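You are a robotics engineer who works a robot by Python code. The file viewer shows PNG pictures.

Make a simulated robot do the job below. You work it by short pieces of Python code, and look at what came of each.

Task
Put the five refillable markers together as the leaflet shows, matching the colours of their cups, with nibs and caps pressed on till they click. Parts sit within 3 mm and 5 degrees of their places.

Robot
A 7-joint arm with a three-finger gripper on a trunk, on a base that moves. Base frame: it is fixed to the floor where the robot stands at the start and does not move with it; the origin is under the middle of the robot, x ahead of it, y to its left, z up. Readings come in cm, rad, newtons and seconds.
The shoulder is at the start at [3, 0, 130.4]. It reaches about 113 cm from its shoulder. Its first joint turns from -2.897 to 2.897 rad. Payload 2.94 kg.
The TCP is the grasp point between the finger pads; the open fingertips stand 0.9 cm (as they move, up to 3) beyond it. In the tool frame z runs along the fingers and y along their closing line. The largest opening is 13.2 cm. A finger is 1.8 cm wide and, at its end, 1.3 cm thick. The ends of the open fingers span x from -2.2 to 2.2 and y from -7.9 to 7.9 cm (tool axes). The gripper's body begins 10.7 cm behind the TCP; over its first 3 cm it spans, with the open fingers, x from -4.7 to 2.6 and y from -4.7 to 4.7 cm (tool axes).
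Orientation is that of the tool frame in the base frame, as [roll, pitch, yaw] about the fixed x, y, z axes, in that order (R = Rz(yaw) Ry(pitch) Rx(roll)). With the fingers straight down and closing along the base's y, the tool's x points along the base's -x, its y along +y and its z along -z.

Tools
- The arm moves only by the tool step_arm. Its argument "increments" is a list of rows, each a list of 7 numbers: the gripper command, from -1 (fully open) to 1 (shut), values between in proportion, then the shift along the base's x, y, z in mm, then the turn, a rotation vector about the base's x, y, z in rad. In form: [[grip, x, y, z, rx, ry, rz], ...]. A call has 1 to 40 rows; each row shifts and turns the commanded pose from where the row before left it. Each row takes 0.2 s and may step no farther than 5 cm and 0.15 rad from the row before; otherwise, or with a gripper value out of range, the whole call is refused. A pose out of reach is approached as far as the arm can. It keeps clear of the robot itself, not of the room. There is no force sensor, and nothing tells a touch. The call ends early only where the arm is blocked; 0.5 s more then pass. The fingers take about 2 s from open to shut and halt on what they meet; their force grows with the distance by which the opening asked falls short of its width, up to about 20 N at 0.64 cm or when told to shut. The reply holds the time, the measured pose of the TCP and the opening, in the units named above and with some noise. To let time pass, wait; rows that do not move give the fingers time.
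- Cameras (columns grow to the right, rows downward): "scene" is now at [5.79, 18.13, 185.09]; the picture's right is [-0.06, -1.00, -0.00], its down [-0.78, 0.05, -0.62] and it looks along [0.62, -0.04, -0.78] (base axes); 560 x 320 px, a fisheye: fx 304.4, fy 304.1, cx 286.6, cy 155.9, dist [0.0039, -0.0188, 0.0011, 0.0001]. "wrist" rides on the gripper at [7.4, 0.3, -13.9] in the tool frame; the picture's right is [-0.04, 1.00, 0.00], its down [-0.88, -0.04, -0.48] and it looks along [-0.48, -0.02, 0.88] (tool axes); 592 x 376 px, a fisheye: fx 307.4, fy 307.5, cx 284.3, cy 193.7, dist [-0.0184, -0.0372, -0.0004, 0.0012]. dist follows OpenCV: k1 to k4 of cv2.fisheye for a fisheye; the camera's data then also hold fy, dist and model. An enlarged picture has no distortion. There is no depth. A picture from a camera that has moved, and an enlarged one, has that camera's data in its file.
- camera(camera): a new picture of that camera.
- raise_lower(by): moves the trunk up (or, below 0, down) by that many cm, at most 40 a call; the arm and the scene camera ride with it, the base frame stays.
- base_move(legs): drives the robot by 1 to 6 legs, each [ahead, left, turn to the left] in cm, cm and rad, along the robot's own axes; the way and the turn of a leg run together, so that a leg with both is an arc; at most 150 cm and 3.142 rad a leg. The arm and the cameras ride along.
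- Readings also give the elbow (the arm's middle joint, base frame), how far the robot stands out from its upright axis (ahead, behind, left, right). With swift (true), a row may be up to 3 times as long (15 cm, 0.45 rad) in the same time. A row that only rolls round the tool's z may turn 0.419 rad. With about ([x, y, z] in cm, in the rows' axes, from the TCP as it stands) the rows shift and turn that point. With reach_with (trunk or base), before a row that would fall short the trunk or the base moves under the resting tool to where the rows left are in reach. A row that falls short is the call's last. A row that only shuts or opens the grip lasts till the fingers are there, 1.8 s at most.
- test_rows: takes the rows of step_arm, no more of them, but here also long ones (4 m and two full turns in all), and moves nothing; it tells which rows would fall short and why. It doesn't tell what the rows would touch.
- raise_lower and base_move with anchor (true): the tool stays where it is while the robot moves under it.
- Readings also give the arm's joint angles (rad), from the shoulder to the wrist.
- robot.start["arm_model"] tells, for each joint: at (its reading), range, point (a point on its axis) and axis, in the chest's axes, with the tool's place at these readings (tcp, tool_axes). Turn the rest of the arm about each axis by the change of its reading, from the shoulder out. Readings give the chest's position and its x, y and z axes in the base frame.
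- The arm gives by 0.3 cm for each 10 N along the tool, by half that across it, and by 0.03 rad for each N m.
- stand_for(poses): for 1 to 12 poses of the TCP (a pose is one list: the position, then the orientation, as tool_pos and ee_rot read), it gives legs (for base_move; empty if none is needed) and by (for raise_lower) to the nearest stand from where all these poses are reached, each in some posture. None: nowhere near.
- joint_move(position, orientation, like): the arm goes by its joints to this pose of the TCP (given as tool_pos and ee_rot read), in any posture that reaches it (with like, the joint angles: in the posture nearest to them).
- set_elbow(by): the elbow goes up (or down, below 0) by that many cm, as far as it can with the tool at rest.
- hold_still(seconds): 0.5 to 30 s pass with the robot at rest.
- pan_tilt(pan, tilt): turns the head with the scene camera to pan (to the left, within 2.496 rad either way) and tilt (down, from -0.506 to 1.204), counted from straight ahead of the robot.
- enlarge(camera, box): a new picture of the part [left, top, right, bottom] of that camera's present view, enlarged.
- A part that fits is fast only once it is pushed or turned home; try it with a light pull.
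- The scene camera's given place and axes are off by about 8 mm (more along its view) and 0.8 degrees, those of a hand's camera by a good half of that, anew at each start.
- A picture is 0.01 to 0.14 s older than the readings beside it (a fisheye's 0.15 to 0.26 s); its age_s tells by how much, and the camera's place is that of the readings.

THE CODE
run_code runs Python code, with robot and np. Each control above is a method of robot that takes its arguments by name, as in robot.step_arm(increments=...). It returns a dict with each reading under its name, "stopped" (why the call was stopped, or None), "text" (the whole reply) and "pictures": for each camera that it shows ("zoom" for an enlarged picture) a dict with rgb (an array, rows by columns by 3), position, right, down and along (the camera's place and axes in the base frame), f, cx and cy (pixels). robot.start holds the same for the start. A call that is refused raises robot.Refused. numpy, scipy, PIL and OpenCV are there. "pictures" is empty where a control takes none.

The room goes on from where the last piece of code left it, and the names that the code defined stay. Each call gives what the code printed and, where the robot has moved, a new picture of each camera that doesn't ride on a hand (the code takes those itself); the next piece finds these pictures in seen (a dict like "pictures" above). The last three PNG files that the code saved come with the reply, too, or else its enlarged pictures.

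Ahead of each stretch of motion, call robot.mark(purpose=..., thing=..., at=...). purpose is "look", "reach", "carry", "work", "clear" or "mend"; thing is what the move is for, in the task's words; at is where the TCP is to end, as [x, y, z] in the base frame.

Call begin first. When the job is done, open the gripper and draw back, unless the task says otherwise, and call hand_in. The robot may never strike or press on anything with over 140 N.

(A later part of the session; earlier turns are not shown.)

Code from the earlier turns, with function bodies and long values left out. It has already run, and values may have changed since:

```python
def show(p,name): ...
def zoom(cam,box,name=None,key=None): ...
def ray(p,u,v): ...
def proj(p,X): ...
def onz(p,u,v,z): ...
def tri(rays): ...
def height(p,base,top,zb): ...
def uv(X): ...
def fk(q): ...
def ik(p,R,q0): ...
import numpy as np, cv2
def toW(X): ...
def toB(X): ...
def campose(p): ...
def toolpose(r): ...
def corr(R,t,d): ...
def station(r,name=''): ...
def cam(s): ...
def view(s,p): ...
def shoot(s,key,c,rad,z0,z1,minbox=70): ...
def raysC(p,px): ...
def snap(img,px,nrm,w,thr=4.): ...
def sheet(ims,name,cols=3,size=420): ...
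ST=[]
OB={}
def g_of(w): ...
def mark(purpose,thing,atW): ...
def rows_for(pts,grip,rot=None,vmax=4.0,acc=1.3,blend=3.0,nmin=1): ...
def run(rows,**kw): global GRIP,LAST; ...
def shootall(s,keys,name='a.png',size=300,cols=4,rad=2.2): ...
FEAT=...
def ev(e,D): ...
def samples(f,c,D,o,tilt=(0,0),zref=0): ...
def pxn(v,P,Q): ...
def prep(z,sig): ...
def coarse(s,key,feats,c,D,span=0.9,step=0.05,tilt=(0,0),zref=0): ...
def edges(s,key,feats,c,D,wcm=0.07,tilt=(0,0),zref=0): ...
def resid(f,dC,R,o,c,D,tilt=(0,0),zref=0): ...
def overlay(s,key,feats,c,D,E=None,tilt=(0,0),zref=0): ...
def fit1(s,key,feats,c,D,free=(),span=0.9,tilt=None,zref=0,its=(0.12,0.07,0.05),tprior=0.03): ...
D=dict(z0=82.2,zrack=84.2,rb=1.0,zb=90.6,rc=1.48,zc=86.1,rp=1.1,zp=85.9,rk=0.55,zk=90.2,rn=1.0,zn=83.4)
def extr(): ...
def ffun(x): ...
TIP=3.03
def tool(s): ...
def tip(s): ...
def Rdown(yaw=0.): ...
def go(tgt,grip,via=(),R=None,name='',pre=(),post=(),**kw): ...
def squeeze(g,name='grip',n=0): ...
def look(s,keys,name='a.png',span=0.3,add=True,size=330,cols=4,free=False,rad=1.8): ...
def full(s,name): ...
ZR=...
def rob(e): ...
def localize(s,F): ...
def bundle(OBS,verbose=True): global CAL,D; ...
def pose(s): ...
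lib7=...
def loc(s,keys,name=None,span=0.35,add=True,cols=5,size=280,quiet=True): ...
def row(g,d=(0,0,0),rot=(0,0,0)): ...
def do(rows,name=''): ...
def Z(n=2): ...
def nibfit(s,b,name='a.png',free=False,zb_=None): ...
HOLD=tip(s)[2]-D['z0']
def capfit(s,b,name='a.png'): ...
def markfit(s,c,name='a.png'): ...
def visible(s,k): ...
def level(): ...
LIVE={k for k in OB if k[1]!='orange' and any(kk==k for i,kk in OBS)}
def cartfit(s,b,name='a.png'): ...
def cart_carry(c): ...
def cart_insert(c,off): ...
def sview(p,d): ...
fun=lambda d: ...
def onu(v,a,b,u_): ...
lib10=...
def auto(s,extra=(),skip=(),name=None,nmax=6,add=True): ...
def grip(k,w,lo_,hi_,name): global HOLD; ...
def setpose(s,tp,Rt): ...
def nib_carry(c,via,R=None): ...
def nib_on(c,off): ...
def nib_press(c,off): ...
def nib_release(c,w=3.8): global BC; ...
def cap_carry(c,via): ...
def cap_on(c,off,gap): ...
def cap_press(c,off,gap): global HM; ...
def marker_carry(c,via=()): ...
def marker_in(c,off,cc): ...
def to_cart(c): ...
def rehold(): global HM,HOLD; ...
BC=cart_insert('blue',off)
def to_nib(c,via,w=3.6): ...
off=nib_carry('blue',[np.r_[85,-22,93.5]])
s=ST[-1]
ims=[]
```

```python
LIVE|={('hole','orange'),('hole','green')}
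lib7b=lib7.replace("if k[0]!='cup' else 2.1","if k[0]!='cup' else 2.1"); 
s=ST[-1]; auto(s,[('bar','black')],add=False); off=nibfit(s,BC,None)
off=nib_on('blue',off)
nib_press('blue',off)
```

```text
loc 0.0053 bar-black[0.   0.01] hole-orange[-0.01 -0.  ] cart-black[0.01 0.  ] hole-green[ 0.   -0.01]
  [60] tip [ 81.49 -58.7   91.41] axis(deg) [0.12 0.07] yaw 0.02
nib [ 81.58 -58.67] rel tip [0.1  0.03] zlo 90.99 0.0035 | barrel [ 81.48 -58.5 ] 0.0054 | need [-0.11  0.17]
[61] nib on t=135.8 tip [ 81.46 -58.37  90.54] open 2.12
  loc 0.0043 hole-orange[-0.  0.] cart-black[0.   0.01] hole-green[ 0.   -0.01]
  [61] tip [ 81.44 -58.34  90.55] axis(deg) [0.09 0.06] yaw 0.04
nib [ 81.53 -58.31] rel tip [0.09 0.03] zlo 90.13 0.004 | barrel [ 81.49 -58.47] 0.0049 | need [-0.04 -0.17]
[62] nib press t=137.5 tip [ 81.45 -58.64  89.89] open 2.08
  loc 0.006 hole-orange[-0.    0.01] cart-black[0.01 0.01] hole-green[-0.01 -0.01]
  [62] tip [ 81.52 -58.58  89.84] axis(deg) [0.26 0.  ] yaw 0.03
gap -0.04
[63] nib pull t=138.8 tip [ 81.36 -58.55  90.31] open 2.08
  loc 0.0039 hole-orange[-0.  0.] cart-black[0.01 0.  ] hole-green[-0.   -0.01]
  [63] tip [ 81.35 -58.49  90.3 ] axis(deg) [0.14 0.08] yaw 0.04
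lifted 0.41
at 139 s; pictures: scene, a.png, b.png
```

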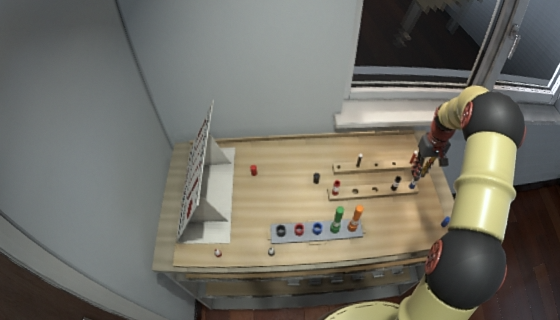

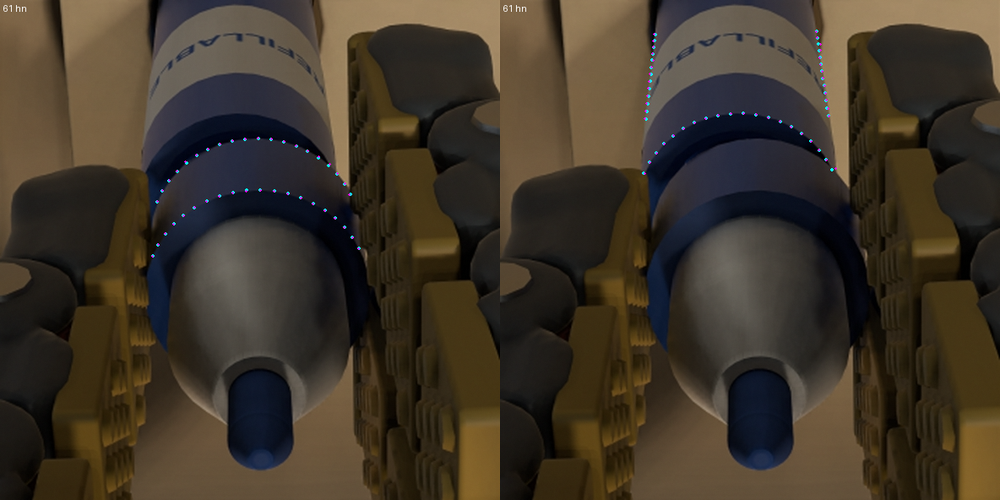

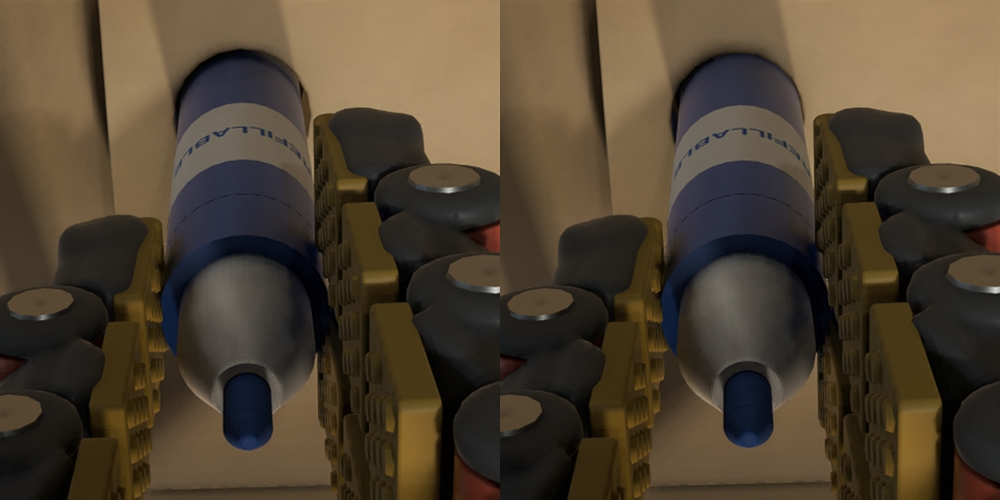

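```python
im=nib_release('blue',3.8)
def to_cap(c,via,extra=()):
    p0=tip(ST[-1]); k=('cap',c); tg=np.r_[OB[k]+[0,-0.03],D['z0']+1.4]; fr=(via[-1] if via else p0); dn=(fr[:2]-tg[:2])/np.linalg.norm(fr[:2]-tg[:2])
    mark('reach',c+' cap',tg+[0,0,TIP])
    s=go(tg,GRIP,via=[p0+[0,0,7.5]]+via+[tg+np.r_[dn,7],tg+[0,0,3]],name='at cap',post=Z(3),blend=2.5,acc=0.9,R=level())
    auto(s,[k]+list(extra)); print(OB[k]-tip(s)[:2],tip(s)[2]-D['z0'])
    z=zoom('wrist',[235,120,345,230]); sheet([im,z['rgb']],'a.png',2,450); full(s,'b.png')
to_cap('blue',[np.r_[74,-62.7,95]])
```

```text
[64] release nib t=140.3 tip [ 81.21 -58.56  89.82] open 3.8
  loc 0.0058 hole-orange[-0.01  0.  ] hole-green[ 0.   -0.01] cart-black[0.01 0.01]
  [64] tip [ 81.35 -58.47  89.79] axis(deg) [0.07 0.13] yaw -0.05
collar [ 81.36 -58.43] [-0.07  0.13] 0.0038
[65] at cap t=143.6 tip [ 65.04 -67.85  82.51] err [ 0.07 -0.04  0.13] axis(deg) [-0.04 -0.02] open 3.8 rows 16
  loc 0.0043 cap-blue[0. 0.] hole-orange[-0. -0.]
  [65] tip [ 65.  -67.9  82.5] axis(deg) [0.05 0.06] yaw 0.02
[-0.04  0.11] 1.5164735381592322
at 144 s; pictures: scene, a.png, b.png
```

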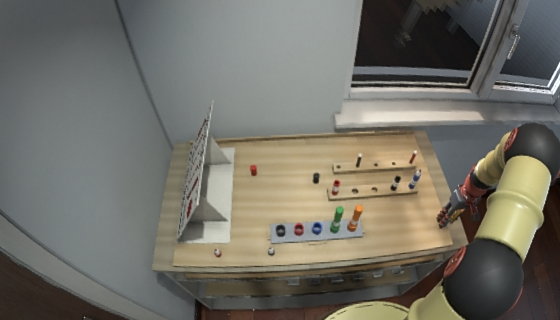

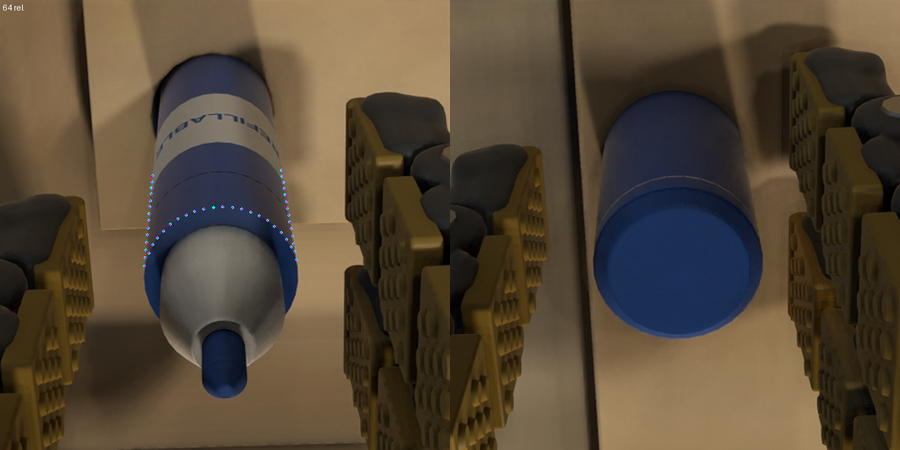

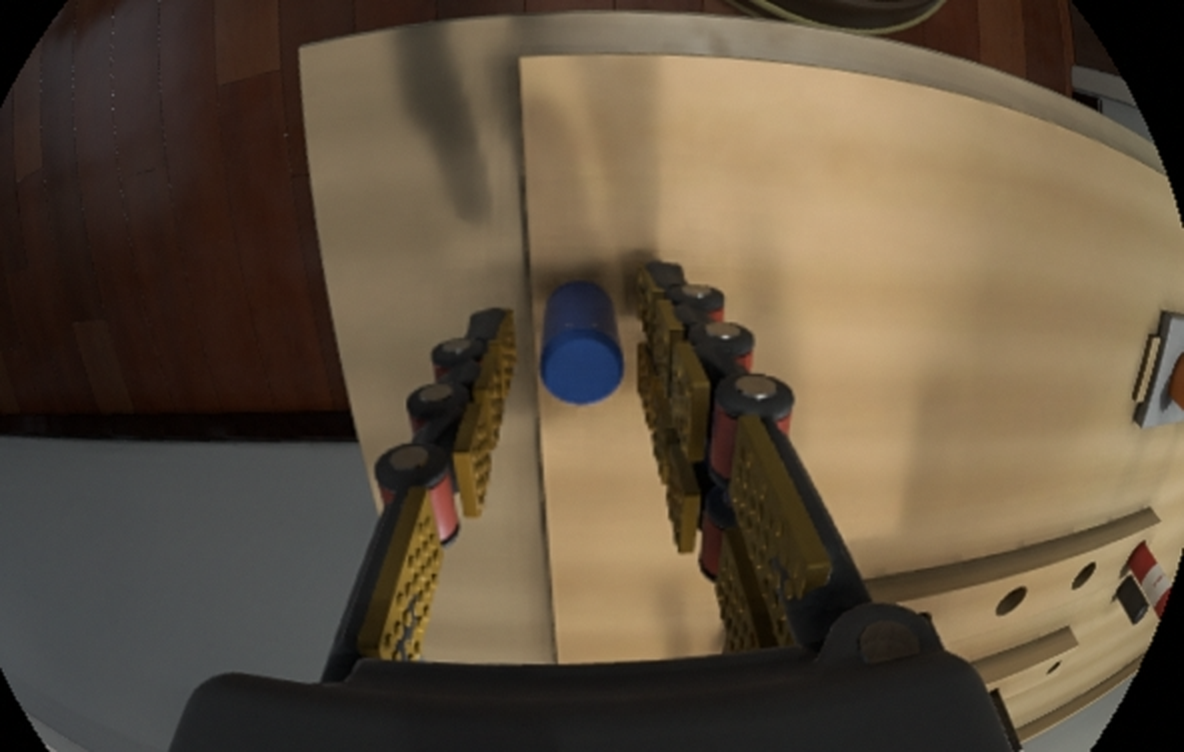

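```python
off,gap=cap_carry('blue',[np.r_[72,-63.7,96]])
```

```text
[66] grip cap t=145.3 tip [ 65.04 -67.78  82.5 ] open 2.28
  loc 0.0062 hole-orange[0. 0.]
  [66] tip [ 65.05 -67.79  82.51] axis(deg) [0.21 0.2 ] yaw -0.05
HOLD 1.52 0.0
[67] cap over nib t=148.2 tip [ 81.23 -58.23  96.02] err [-0.13  0.23 -0.03] axis(deg) [0.14 0.28] open 2.28 rows 14
  loc 0.0069 hole-orange[-0. -0.] hole-green[-0.02 -0.03] cart-black[0.01 0.02] bar-red[0. 0.] cap-black[ 0. -0.]
  [67] tip [ 81.29 -58.37  95.95] axis(deg) [0.09 0.13] yaw 0.04
cap [ 81.25 -58.33] rel tip [-0.04  0.04] zlo 94.44 seat 90.86 0.0022 | collar [ 81.42 -58.43] 0.002 | need [ 0.16 -0.1 ]
at 148 s; pictures: scene, a.png
```

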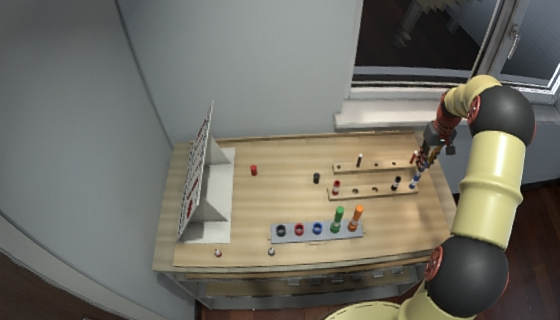

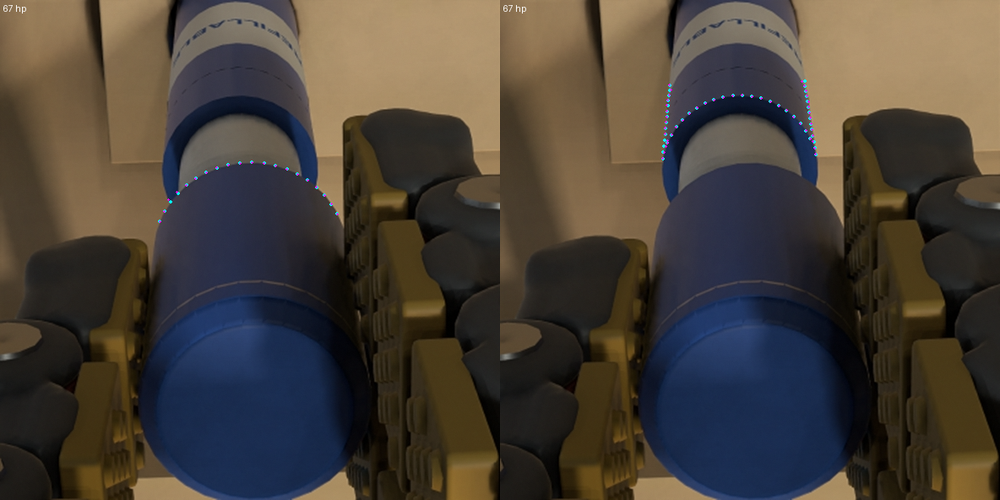

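```python
off,gap=cap_on('blue',off*0.8,gap)
cap_press('blue',off*0.8,gap)
```

```text
[68] cap on t=149.9 tip [ 81.55 -58.54  93.23] open 2.28
  loc 0.0053 hole-orange[-0.  0.] cart-black[0.01 0.01] hole-green[-0.   -0.01] cap-black[0. 0.]
  [68] tip [ 81.52 -58.52  93.15] axis(deg) [0.02 0.14] yaw 0.02
cap [ 81.47 -58.48] rel tip [-0.05  0.04] zlo 91.64 seat 90.86 0.0013 | collar [ 81.42 -58.44] 0.0025 | need [-0.05  0.04]
[69] cap press t=151.6 tip [ 81.51 -58.63  92.38] open 2.28
  loc 0.0053 hole-orange[-0.  0.] cart-black[0.01 0.01] hole-green[-0.   -0.01]
  [69] tip [ 81.53 -58.58  92.32] axis(deg) [0.2  0.28] yaw 0.01
gap -0.06
[70] cap pull t=152.9 tip [ 81.4  -58.48  93.32] open 2.28
  loc 0.0068 hole-orange[-0.    0.01] cart-black[0.01 0.01] hole-green[-0.01 -0.02] cap-black[0. 0.]
  [70] tip [ 81.43 -58.52  93.25] axis(deg) [0.04 0.14] yaw 0.03
lifted 0.87
at 153 s; pictures: scene, a.png, b.png
```

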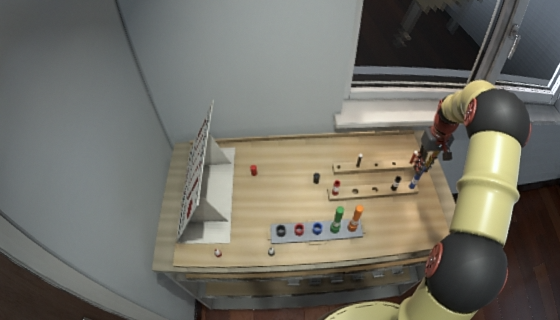

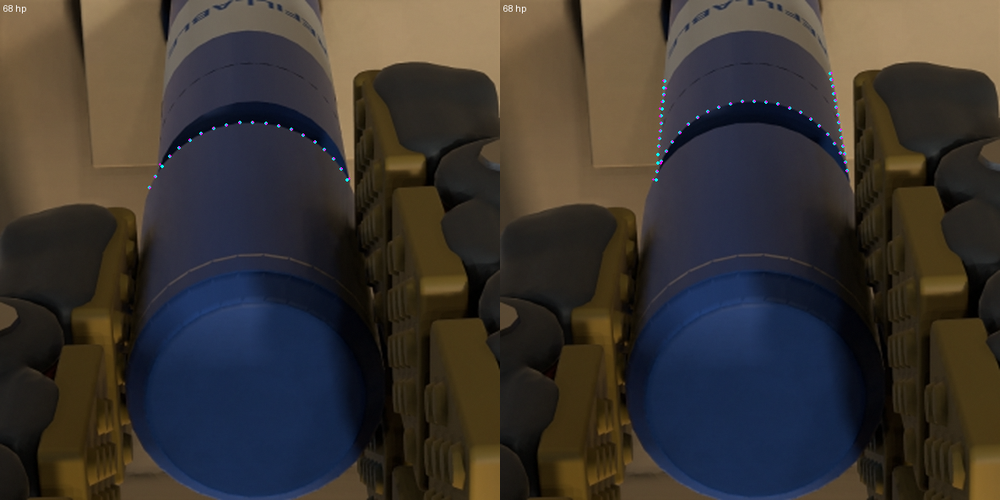

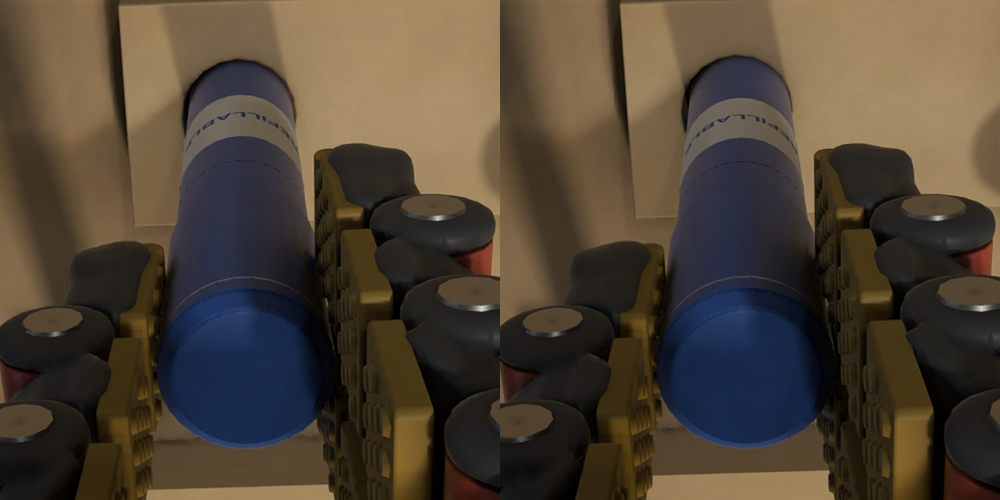

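```python
rehold(); LIVE.add(('hole','blue')); OB['hole','blue']=OB['bar','blue'].copy()
off,cc=marker_carry('blue',[np.r_[75.3,-53,98.6],np.r_[74.3,-22,98.6]])
```

```text
HM 11.359582627187127 HOLD 1.4744657326126749
[71] marker over cup t=157.7 tip [ 67.74 -20.42  97.38] err [-0.13  0.03 -0.08] axis(deg) [0.23 0.06] open 2.28 rows 20
  loc 0.0075 cup-black[ 0. -0.] hole-green[-0.01  0.  ] hole-orange[-0.01  0.01] bar-black[ 0.03 -0.06] hole-blue[0.01 0.02] cart-red[ 0.12 -0.14]
  [71] tip [ 67.73 -20.32  97.48] axis(deg) [0.26 0.06] yaw 0.08
foot [ 67.71 -20.24] rel tip [-0.02  0.08] tilt deg [-0.19 -0.23] zlo 86.12 0.0027 | cup [ 67.83 -20.43] [-0.01 -0.  ] 0.0021 | need [ 0.13 -0.18]
at 158 s; pictures: scene, a.png
```

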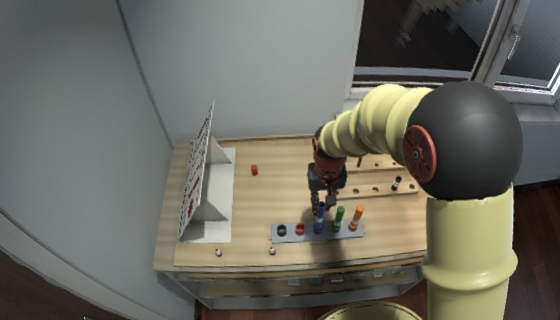

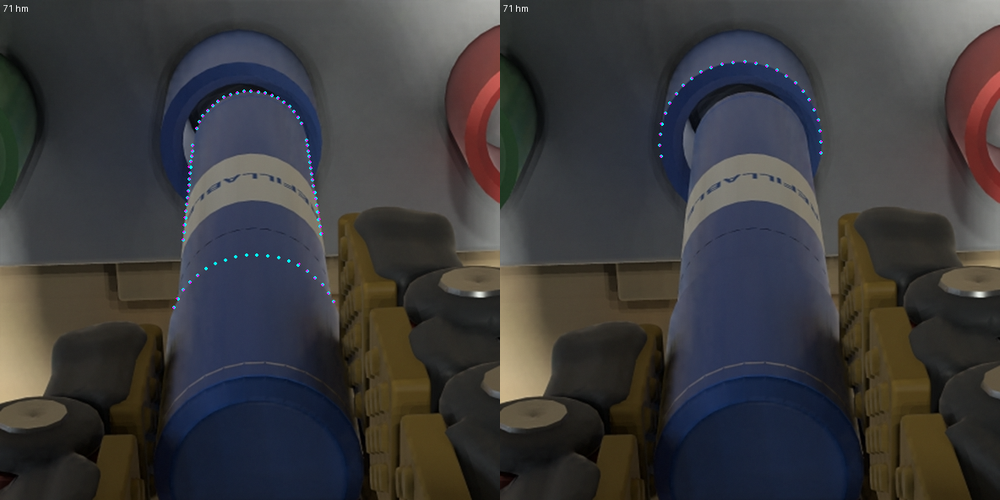

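```python
marker_in('blue',(off-[0.04,0])*0.85,cc)
to_cart('black')
```

```text
[72] marker in t=159.9 tip [ 67.94 -20.56  93.54] open 2.28
  loc 0.007 cup-black[ 0. -0.] hole-green[-0.01  0.01] hole-orange[-0.    0.01] bar-black[ 0.04 -0.06] hole-blue[0.   0.01] cart-red[ 0.13 -0.17]
  [72] tip [ 67.93 -20.59  93.63] axis(deg) [0.17 0.12] yaw 0.09
foot above floor 0.06
[73] release marker t=160.9 tip [ 67.91 -20.61  93.44] open 3.38
  loc 0.0052 cup-black[ 0. -0.] hole-green[-0.01  0.  ] hole-orange[-0.    0.01] bar-black[ 0.04 -0.07] hole-blue[0.   0.01] cart-red![ 0.15 -0.2 ]
  [73] tip [ 67.87 -20.58  93.46] axis(deg) [0.09 0.07] yaw 0.1
[74] at cart t=165.0 tip [ 92.73 -39.02  88.64] err [ 0.07  0.15 -0.04] axis(deg) [0.07 0.09] open 3.38 rows 17
  loc 0.0045 cart-black[0.   0.01] cap-black[ 0. -0.] hole-blue[-0. -0.]
  [74] tip [ 92.69 -39.22  88.64] axis(deg) [0.02 0.03] yaw 0.04
[-0.03  0.07] -1.5420187580207312
at 165 s; pictures: scene, b.png, c.png
```

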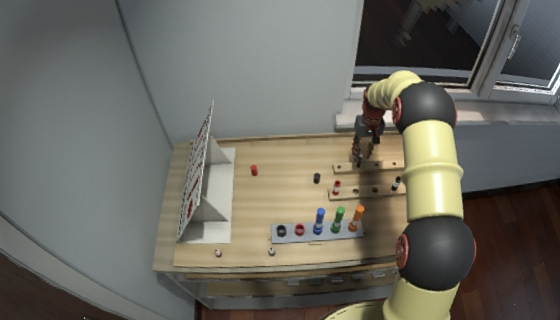

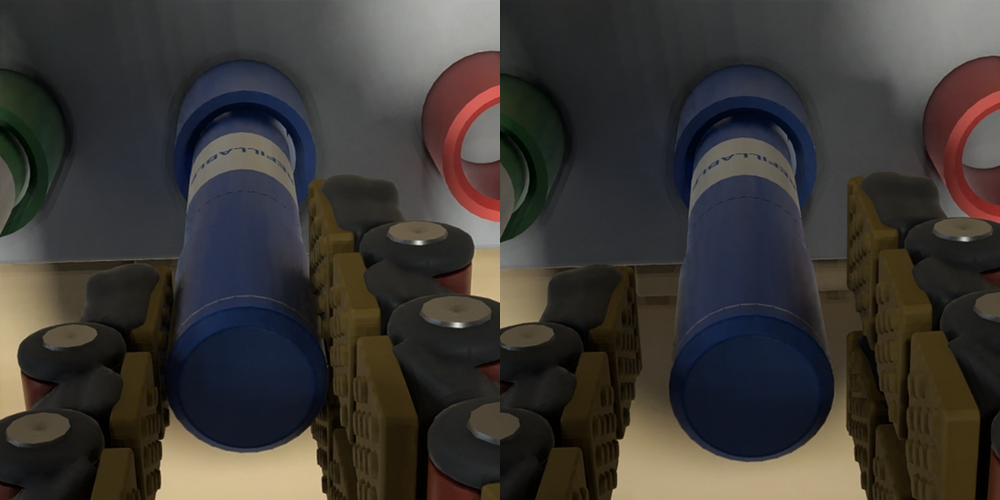

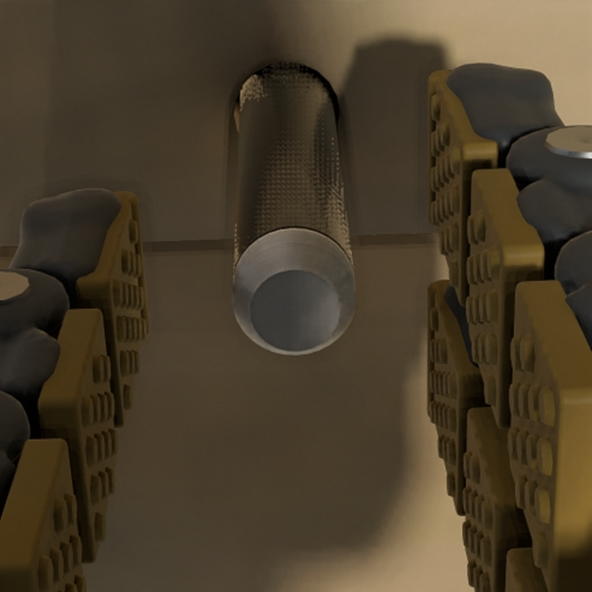

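```python
off=cart_carry('black')
```

```text
[75] grip cart t=166.5 tip [ 92.76 -39.01  88.65] open 1.33
  loc 0.0039 cap-black[-0.  0.] hole-blue[0. 0.]
  [75] tip [ 92.69 -39.07  88.7 ] axis(deg) [-0.01 -0.06] yaw 0.04
HOLD 7.69 0.06
[76] cart over barrel t=169.8 tip [ 81.64 -51.2   97.99] err [ 0.09 -0.13 -0.08] axis(deg) [0.13 0.09] open 1.33 rows 13
  loc 0.0077 hole-blue[0.01 0.01] hole-orange[-0.01 -0.  ] hole-green[-0.01 -0.02] bar-red[0.01 0.01] cap-black[-0. -0.]
  [76] tip [ 81.59 -51.21  98.02] axis(deg) [0.13 0.1 ] yaw 0.05
end [ 81.53 -51.24] rel tip [-0.06 -0.04] tilt [-0.13  0.49] 0.0081 | barrel [ 81.56 -51.03] [0. 0.] 0.0021 | need [0.03 0.22]
at 170 s; pictures: scene, a.png
```

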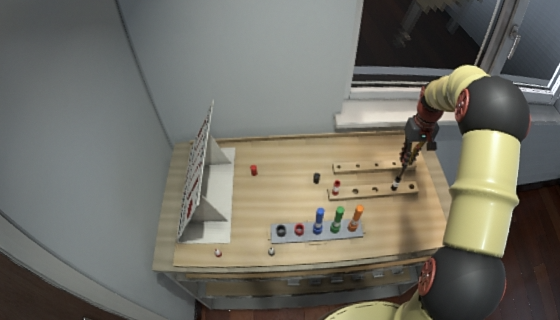

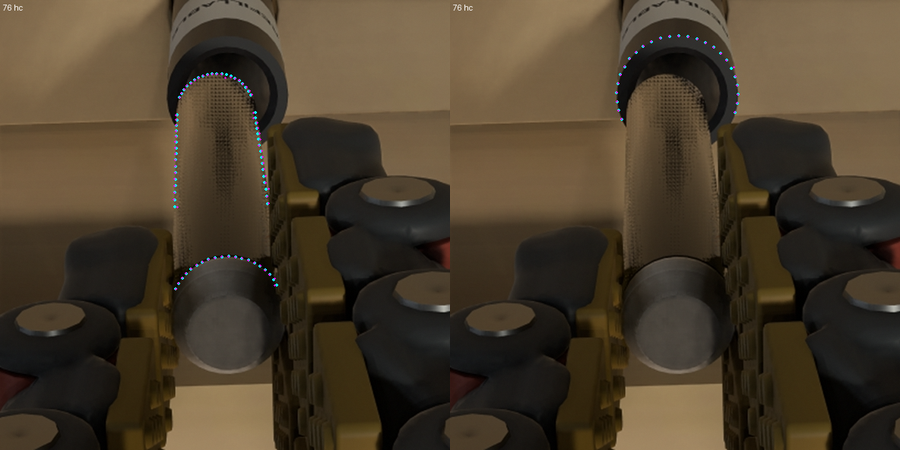

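```python
GN=np.array([0.85,0.62]); o_=off*GN
s=do([row(GRIP,(o_[0],o_[1],-0.25)),row(GRIP,(0,0,-0.25))]+Z(3),'centre'); auto(s,add=False); off=cartfit(s,OB['bar','black'])
```

```text
[77] centre t=170.9 tip [ 81.65 -51.02  97.67] open 1.33
  loc 0.0057 hole-orange[-0.01 -0.  ] hole-blue[0.01 0.  ] hole-green[-0.01 -0.02] bar-red[-0.    0.01] cap-black[0.01 0.  ]
  [77] tip [ 81.7  -50.97  97.62] axis(deg) [0.13 0.06] yaw 0.04
end [ 81.66 -50.98] rel tip [-0.04 -0.02] tilt [-0.22  0.39] 0.011 | barrel [ 81.56 -51.02] [0.01 0.01] 0.0012 | need [-0.1  -0.03]
at 171 s; pictures: scene, a.png
```

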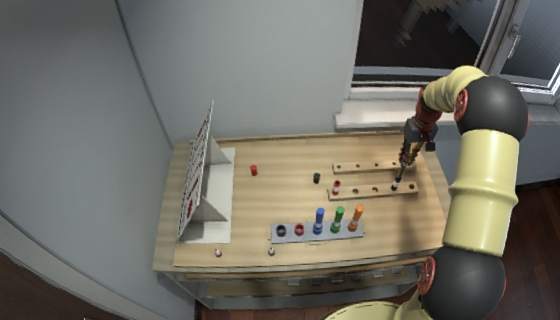

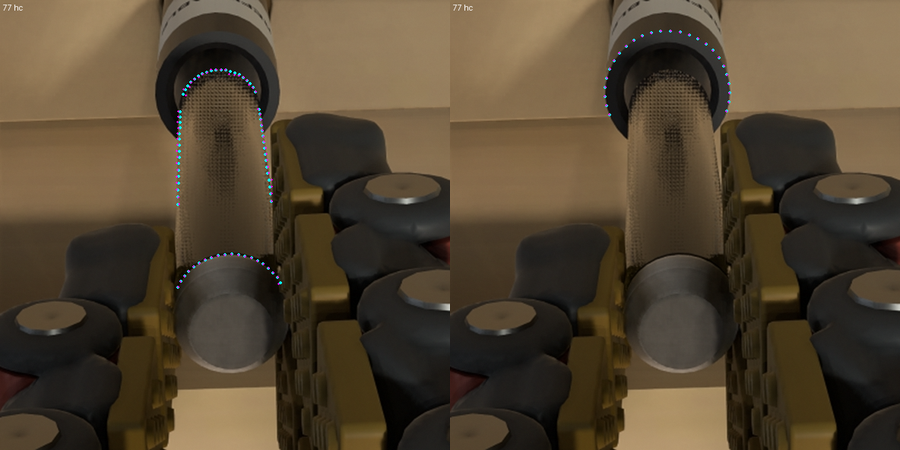

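```python
BC=cart_insert('black',off*GN)
p0=tip(ST[-1]); k=('nib','black'); tg=np.r_[OB[k],D['z0']+5.8]
mark('reach','black nib',tg+[0,0,TIP])
s=go(tg,GRIP,via=[p0+[0,0,4.5],np.r_[77.5,-16,94],tg+[1.5,-1,2]],name='over black nib',post=Z(3),blend=4,acc=1.0)
auto(s); F=look(s,[k,('nib','red')],'b.png',span=0.7,size=450); full(s,'c.png')
```

```text
[78] cart in t=173.4 tip [ 81.4  -51.11  89.64] open 1.33
  loc 0.008 hole-blue[0.01 0.01] hole-green[-0.02 -0.02] bar-red[-0.    0.01] cap-black[ 0. -0.]
  [78] tip [ 81.51 -51.16  89.65] axis(deg) [0.23 0.04] yaw 0.01
[79] release cart t=174.4 tip [ 81.41 -51.08  89.65] open 3.6
  loc 0.0077 hole-blue[0.01 0.01] hole-green[-0.02 -0.02] bar-red[-0.    0.01] cap-black[ 0.01 -0.  ]
  [79] tip [ 81.51 -51.14  89.68] axis(deg) [0.14 0.09] yaw 0.02
barrel [ 81.48 -51.08] [-0.07 -0.05] 0.000923971434290332
[80] over black nib t=179.5 tip [61.16 -4.86 86.89] err [-0.02  0.01  0.11] axis(deg) [0.16 0.09] open 3.6 rows 22
  loc None hole-green![-0.15 -0.1 ] hole-orange![ 0.23 -0.26]
  [80] tip [61.16 -4.86 86.89] axis(deg) [0.16 0.09] yaw 0.06
('nib', 'black') [61.53 -5.02] d [ 0.35 -0.15] rms 0.0034 50 
('nib', 'red') [61.7  12.74] d [ 0.21 -0.12] rms 0.0024 49
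at 180 s; pictures: scene, a.png, b.png, c.png
```

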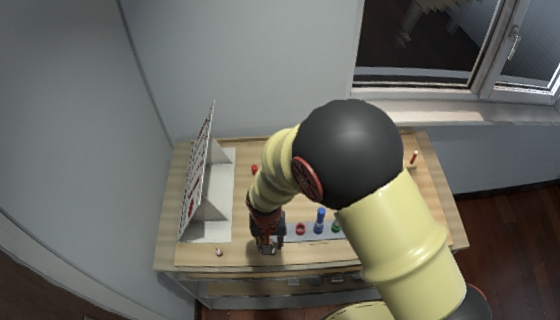

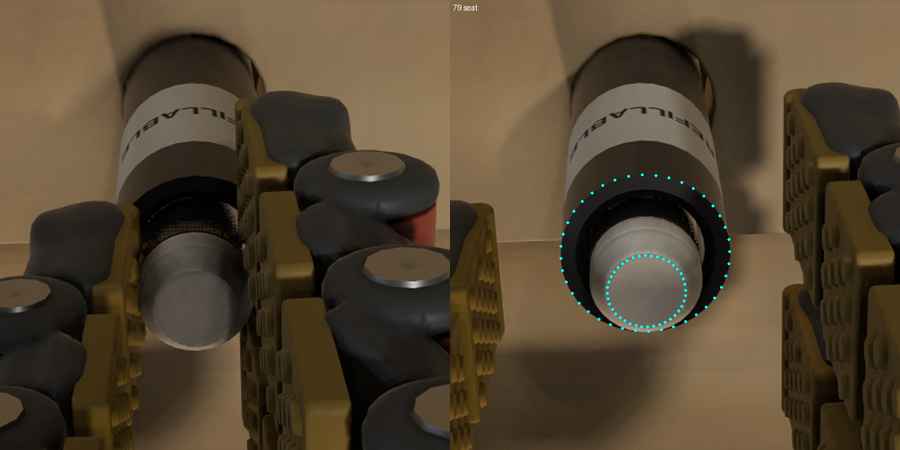

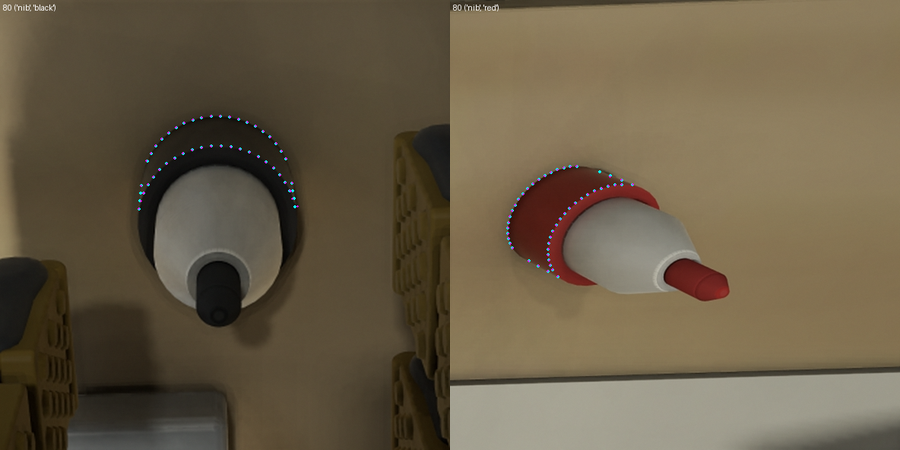

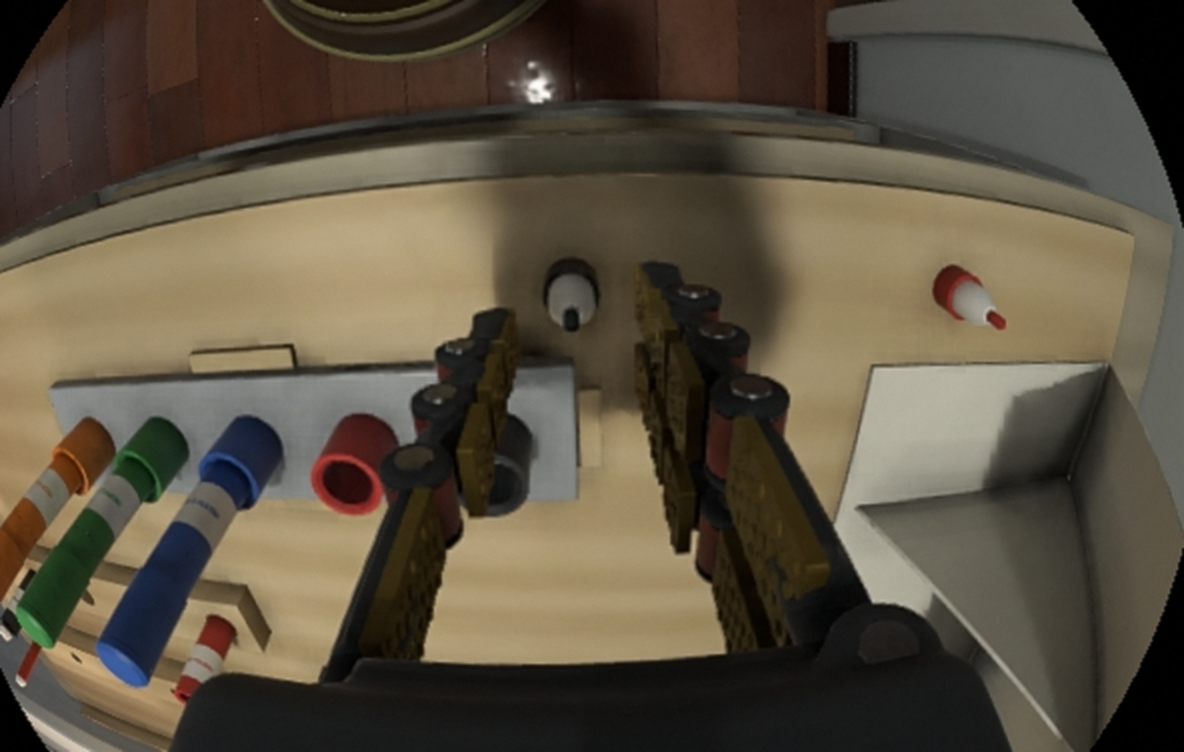

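```python
s=ST[-1]; loc(s,[('cup','red')])
F=look(s,[('nib','black'),('nib','red')],None,span=0.7)
for k in F: OB[k]=F[k]['c']; LIVE.add(k)
v=view(s,s['full']); print('plate corner',onz(v,572/2,366/2,D['z0']+1.2),'leaflet foot',onz(v,873/2,366/2,D['z0']+.2),onz(v,1106/2,364/2,D['z0']+.2))
k=('nib','black'); tg=np.r_[OB[k]+[0,-0.0],D['z0']+0.45]
mark('reach','black nib',tg+[0,0,TIP])
s=go(tg,GRIP,name='at black nib',vmax=2.0,acc=0.8,post=Z(3))
loc(s,[k,('nib','red'),('cup','red')],'a.png'); print(OB[k]-tip(s)[:2],tip(s)[2]-D['z0']); zoom('wrist',[235,120,345,230],'c.png');
```

```text
loc 0.0037 cup-red[ 0. -0.]
  [80] tip [61.03 -4.75 86.83] axis(deg) [-0.05  0.25] yaw 0.09
('nib', 'black') [61.37 -4.9 ] d [ 0.19 -0.03] rms 0.0046 50 
('nib', 'red') [61.54 12.84] d [ 0.05 -0.02] rms 0.0016 49 
plate corner [64.46 -5.   82.18] leaflet foot [65.47  8.96 81.18] [65.8  28.09 81.18]
[81] at black nib t=181.2 tip [61.32 -5.04 81.45] err [-0.05 -0.14  0.02] axis(deg) [-0.   -0.02] open 3.6 rows 8
  loc 0.0023 nib-black[-0.  0.] nib-red[ 0. -0.] cup-red[ 0. -0.]
  [81] tip [61.38 -5.03 81.46] axis(deg) [0.06 0.16] yaw 0.06
[-0.01  0.13] 0.4804613695428088
at 181 s; pictures: scene, a.png, c.png
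```

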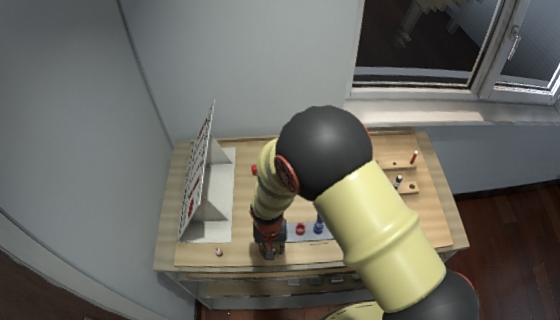

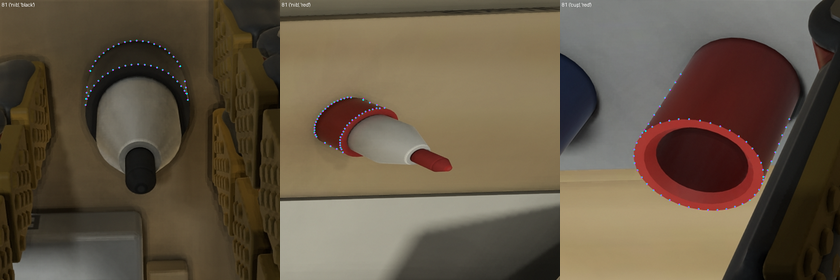

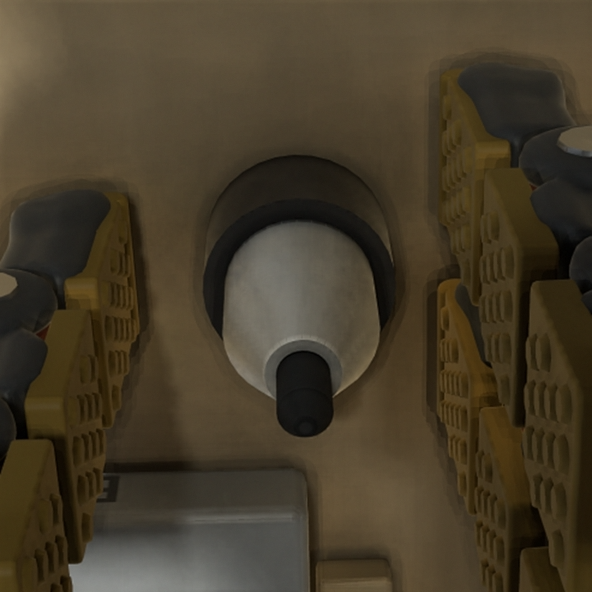

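```python
exec(lib10.replace("rows=[row(g,(e[0],e[1],0))","rows=[row(g,(e[0]*.85,e[1]*.65,0))"))
off=nib_carry('black',[np.r_[77.5,-15,93.7]])
```

```text
[82] grip nib t=183.0 tip [61.4  -5.   81.47] open 2.13
  loc 0.0021 nib-red[ 0. -0.]
  [82] tip [61.36 -4.94 81.47] axis(deg) [-0.02 -0.02] yaw 0.06
HOLD 0.48 -0.0
[83] nib over barrel t=188.4 tip [ 81.56 -51.23  91.44] err [ 0.08 -0.13 -0.09] axis(deg) [ 0.02 -0.01] open 2.13 rows 23
  loc 0.0065 hole-blue[0.01 0.01] hole-green[-0.02 -0.02] bar-red[0.   0.01] cap-black[ 0. -0.]
  [83] tip [ 81.51 -51.24  91.48] axis(deg) [-0.03  0.01] yaw 0.04
nib [ 81.53 -51.21] rel tip [0.02 0.03] zlo 91.0 0.0037 | barrel [ 81.49 -51.08] 0.0024 | need [-0.04  0.13]
at 188 s; pictures: scene, a.png
```

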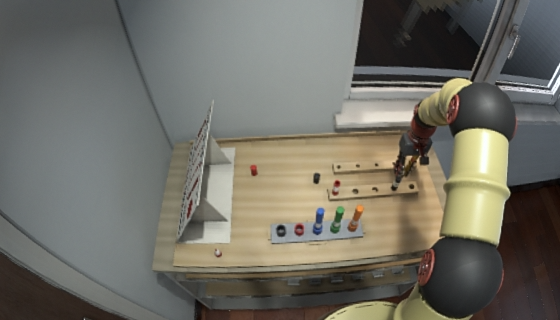

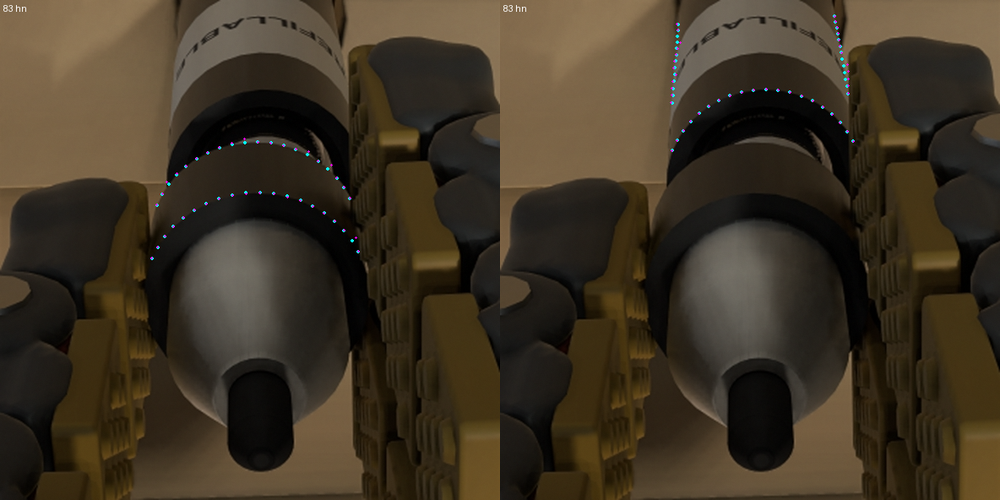

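```python
off=nib_on('black',off*GN)
nib_press('black',off*GN)
```

```text
[84] nib on t=189.7 tip [ 81.4  -51.08  90.55] open 2.13
  loc 0.0056 hole-blue[0. 0.] hole-green[-0.02 -0.03] bar-red[-0.    0.01] cap-black[0.01 0.  ]
  [84] tip [ 81.49 -50.99  90.53] axis(deg) [-0.04  0.04] yaw 0.04
nib [ 81.51 -50.96] rel tip [0.02 0.03] zlo 90.05 0.0038 | barrel [ 81.49 -51.09] 0.0042 | need [-0.02 -0.13]
[85] nib press t=191.4 tip [ 81.8  -51.14  89.96] open 2.13
  loc 0.0076 hole-blue[0.01 0.  ] hole-green[-0.02 -0.02] bar-red[0.01 0.02] cap-black[-0. -0.]
  [85] tip [ 81.66 -51.15  89.89] axis(deg) [ 0.04 -0.02] yaw 0.05
gap -0.06
[86] nib pull t=192.7 tip [ 81.55 -51.11  90.46] open 2.13
  loc 0.0064 hole-blue[0.01 0.  ] hole-green[-0.02 -0.03] bar-red[0.   0.01] cap-black[0. 0.]
  [86] tip [ 81.56 -51.1   90.4 ] axis(deg) [-0.02  0.02] yaw 0.04
lifted 0.45
at 193 s; pictures: scene, a.png, b.png
```

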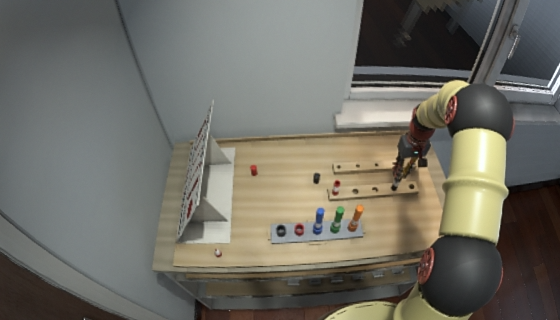

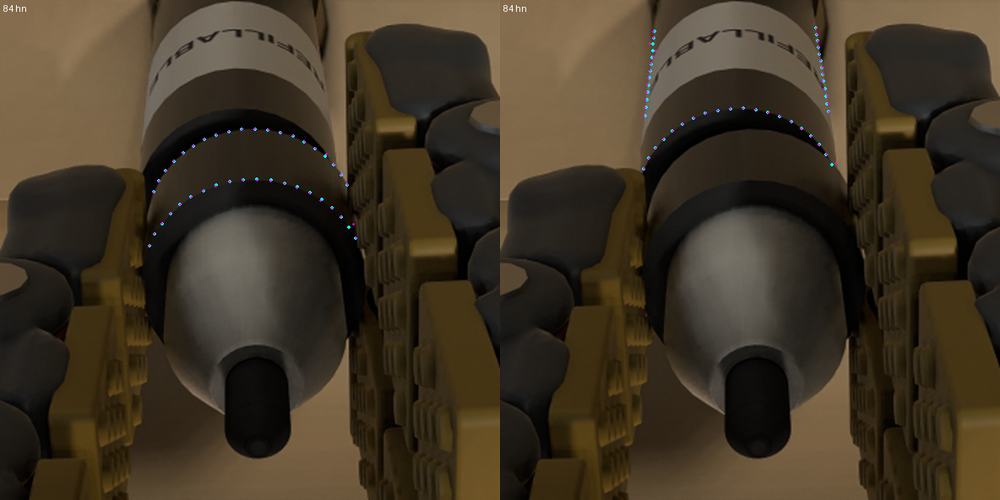

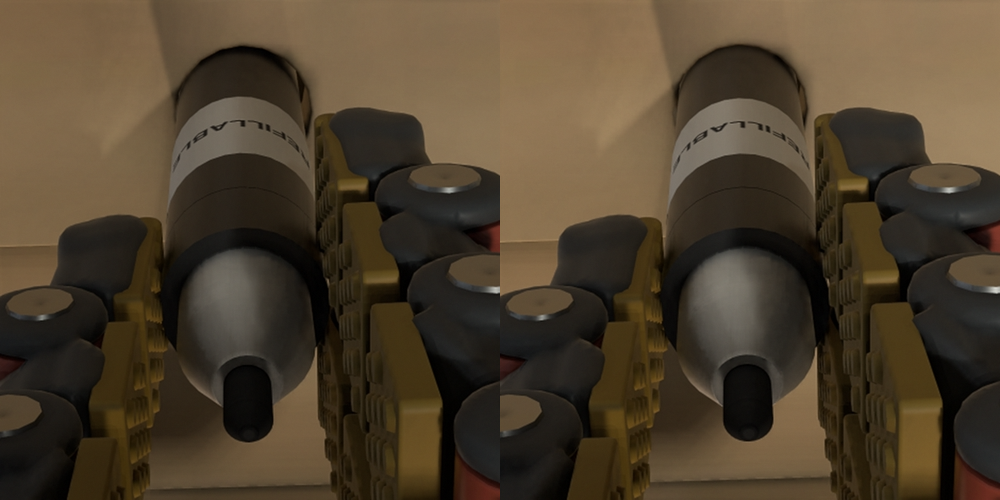

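```python
im=nib_release('black',3.8)
to_cap('black',[np.r_[86.5,-33,95]])
```

```text
[87] release nib t=194.4 tip [ 81.59 -51.18  89.83] open 3.79
  loc 0.0049 hole-blue[0.   0.01] hole-green[-0.02 -0.04] bar-red[0. 0.] cap-black[0. 0.]
  [87] tip [ 81.58 -51.1   89.92] axis(deg) [0.24 0.12] yaw 0.05
collar [ 81.8  -51.09] [ 0.32 -0.02] 0.0145
[88] at cap t=199.0 tip [ 88.28 -22.72  82.4 ] err [-0.21 -0.09  0.02] axis(deg) [ 0.23 -0.07] open 3.79 rows 18
  loc 0.0062 cap-black[-0.02  0.  ] bar-red[ 0.   -0.01] hole-green[-0.    0.01]
  [88] tip [ 88.38 -22.46  82.39] axis(deg) [ 0.44 -0.07] yaw -0.02
[ 0.11 -0.14] 1.409597391368763
at 199 s; pictures: scene, a.png, b.png
```

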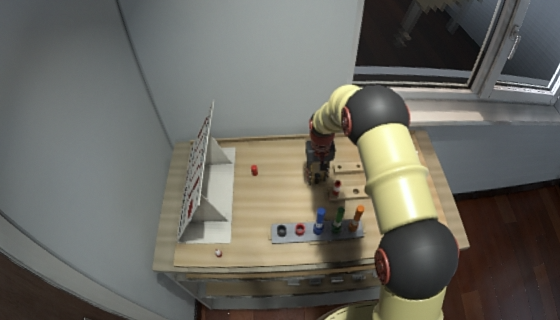

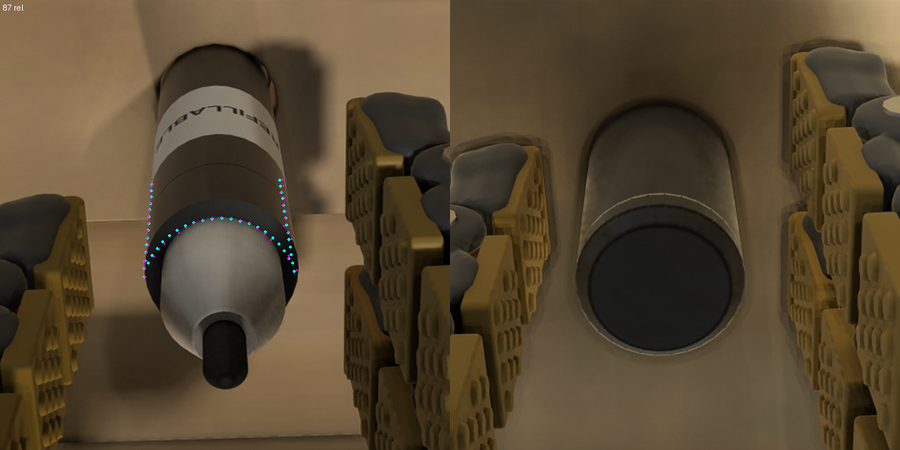

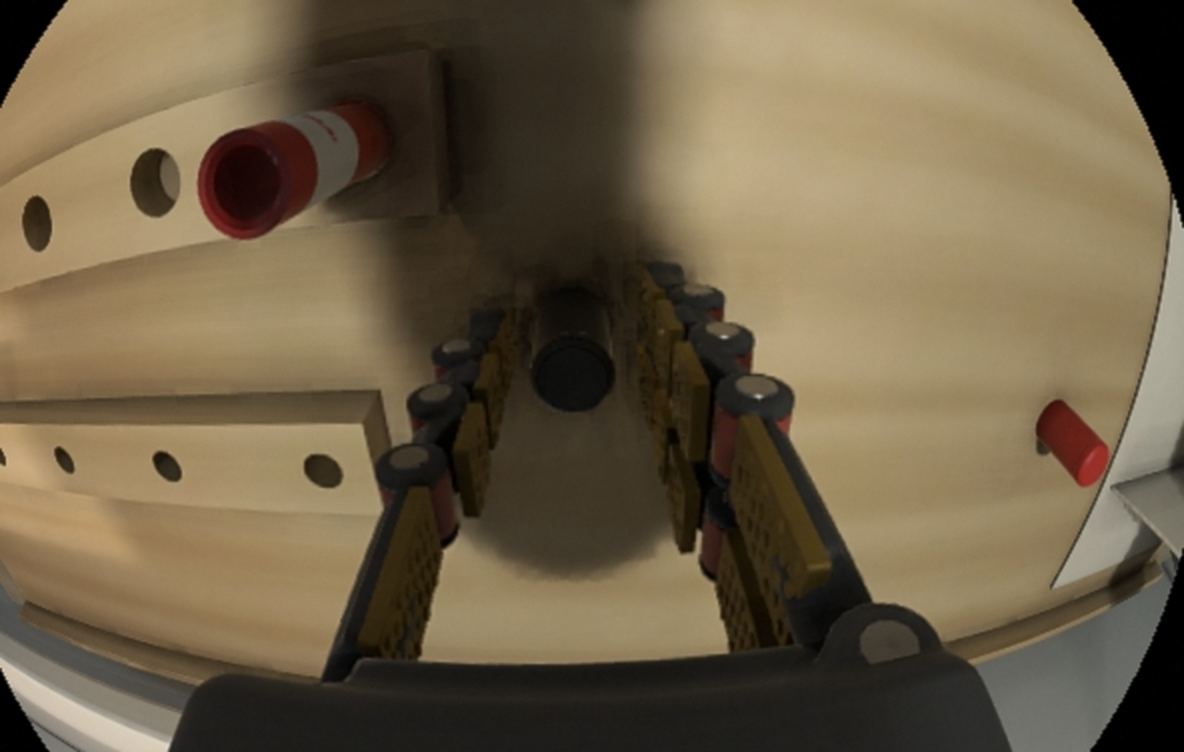

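```python
DD=dict(D,zs=D['zb']+D['zn']-D['z0'],rw=0.84)
fb=[('circ','rn','zs','near'),('circ','rw','zs','near'),('side','rb','zb-2.5','zs-0.2')]
for i in (43,64,87):
    f=fit1(ST[i],'rel',fb,tip(ST[i])[:2],DD,('rw',),span=0.25); print(i,f['c'],f['D']['rw'],f['rms'])
BC=f['c']; D['rw']=float(f['D']['rw'])
def capfit(s,b,name='a.png'):
    tp=tip(s); z=shoot(s,'hp',tp[:2],1.4,D['zb']-0.5,tp[2]+1.5,minbox=40)
    DD=dict(D,zlo=tp[2]-HOLD,zs=D['zb']+D['zn']-D['z0'])
    ft=[('circ','rp','zlo','near')]
    f=fit1(s,'hp',ft,tp[:2]+[0,0.03],DD,(),span=0.12,its=(0.07,0.05))
    fb=[('circ','rn','zs','near'),('side','rb','zb-2.5','zs-0.2')]+([('circ','rw','zs','near')] if DD['zlo']-DD['zs']>2 else [])
    f3=fit1(s,'hp',fb,b,DD,(),span=0.12,its=(0.07,0.05))
    print('cap',f['c'],'rel tip',f['c']-tp[:2],'zlo',round(DD['zlo'],2),'seat',round(DD['zs'],2),round(f['rms'],4),'| collar',f3['c'],round(f3['rms'],4),'| need',f3['c']-f['c'])
    if name: sheet([overlay(s,'hp',ft,f['c'],DD,f['E']),overlay(s,'hp',fb,f3['c'],DD,f3['E'])],name,2,500)
    return f3['c']-f['c'],DD['zlo']-DD['zs']
exec(lib10.replace("rows=[row(g,(e[0],e[1],0))","rows=[row(g,(e[0]*.85,e[1]*.65,0))").replace("fb=[('circ','rn','zs','near'),","fb=[('circ','rn','zs','near'),('circ','rw','zs','near'),"))
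assert np.linalg.norm(BC-[81.53,-51.08])<0.15
off,gap=cap_carry('black',[np.r_[87.3,-29,95.5]])
```

```text
43 [ 81.78 -36.14] 0.8368618641134586 0.006148639541134052
64 [ 81.36 -58.43] 0.8267161232728442 0.005040427711028653
87 [ 81.51 -51.05] 0.8255984802122268 0.0037362044892276535
[89] grip cap t=200.4 tip [ 88.35 -22.68  82.43] open 2.26
  loc 0.0026 bar-red[-0.  0.] hole-green[0. 0.]
  [89] tip [ 88.43 -22.8   82.42] axis(deg) [ 0.24 -0.27] yaw 0.01
HOLD 1.43 0.03
[90] cap over nib t=204.4 tip [ 81.43 -51.06  95.82] err [-0.07  0.03 -0.14] axis(deg) [0.06 0.  ] open 2.26 rows 16
  loc 0.007 hole-blue[0. 0.] hole-orange[-0.    0.01] hole-green[-0.   -0.02] bar-red[0.   0.01]
  [90] tip [ 81.56 -51.16  95.91] axis(deg) [ 0.3  -0.13] yaw -0.05
cap [ 81.62 -51.13] rel tip [0.06 0.04] zlo 94.49 seat 90.86 0.0017 | collar [ 81.48 -51.01] 0.007 | need [-0.14  0.11]
at 204 s; pictures: scene, a.png
```

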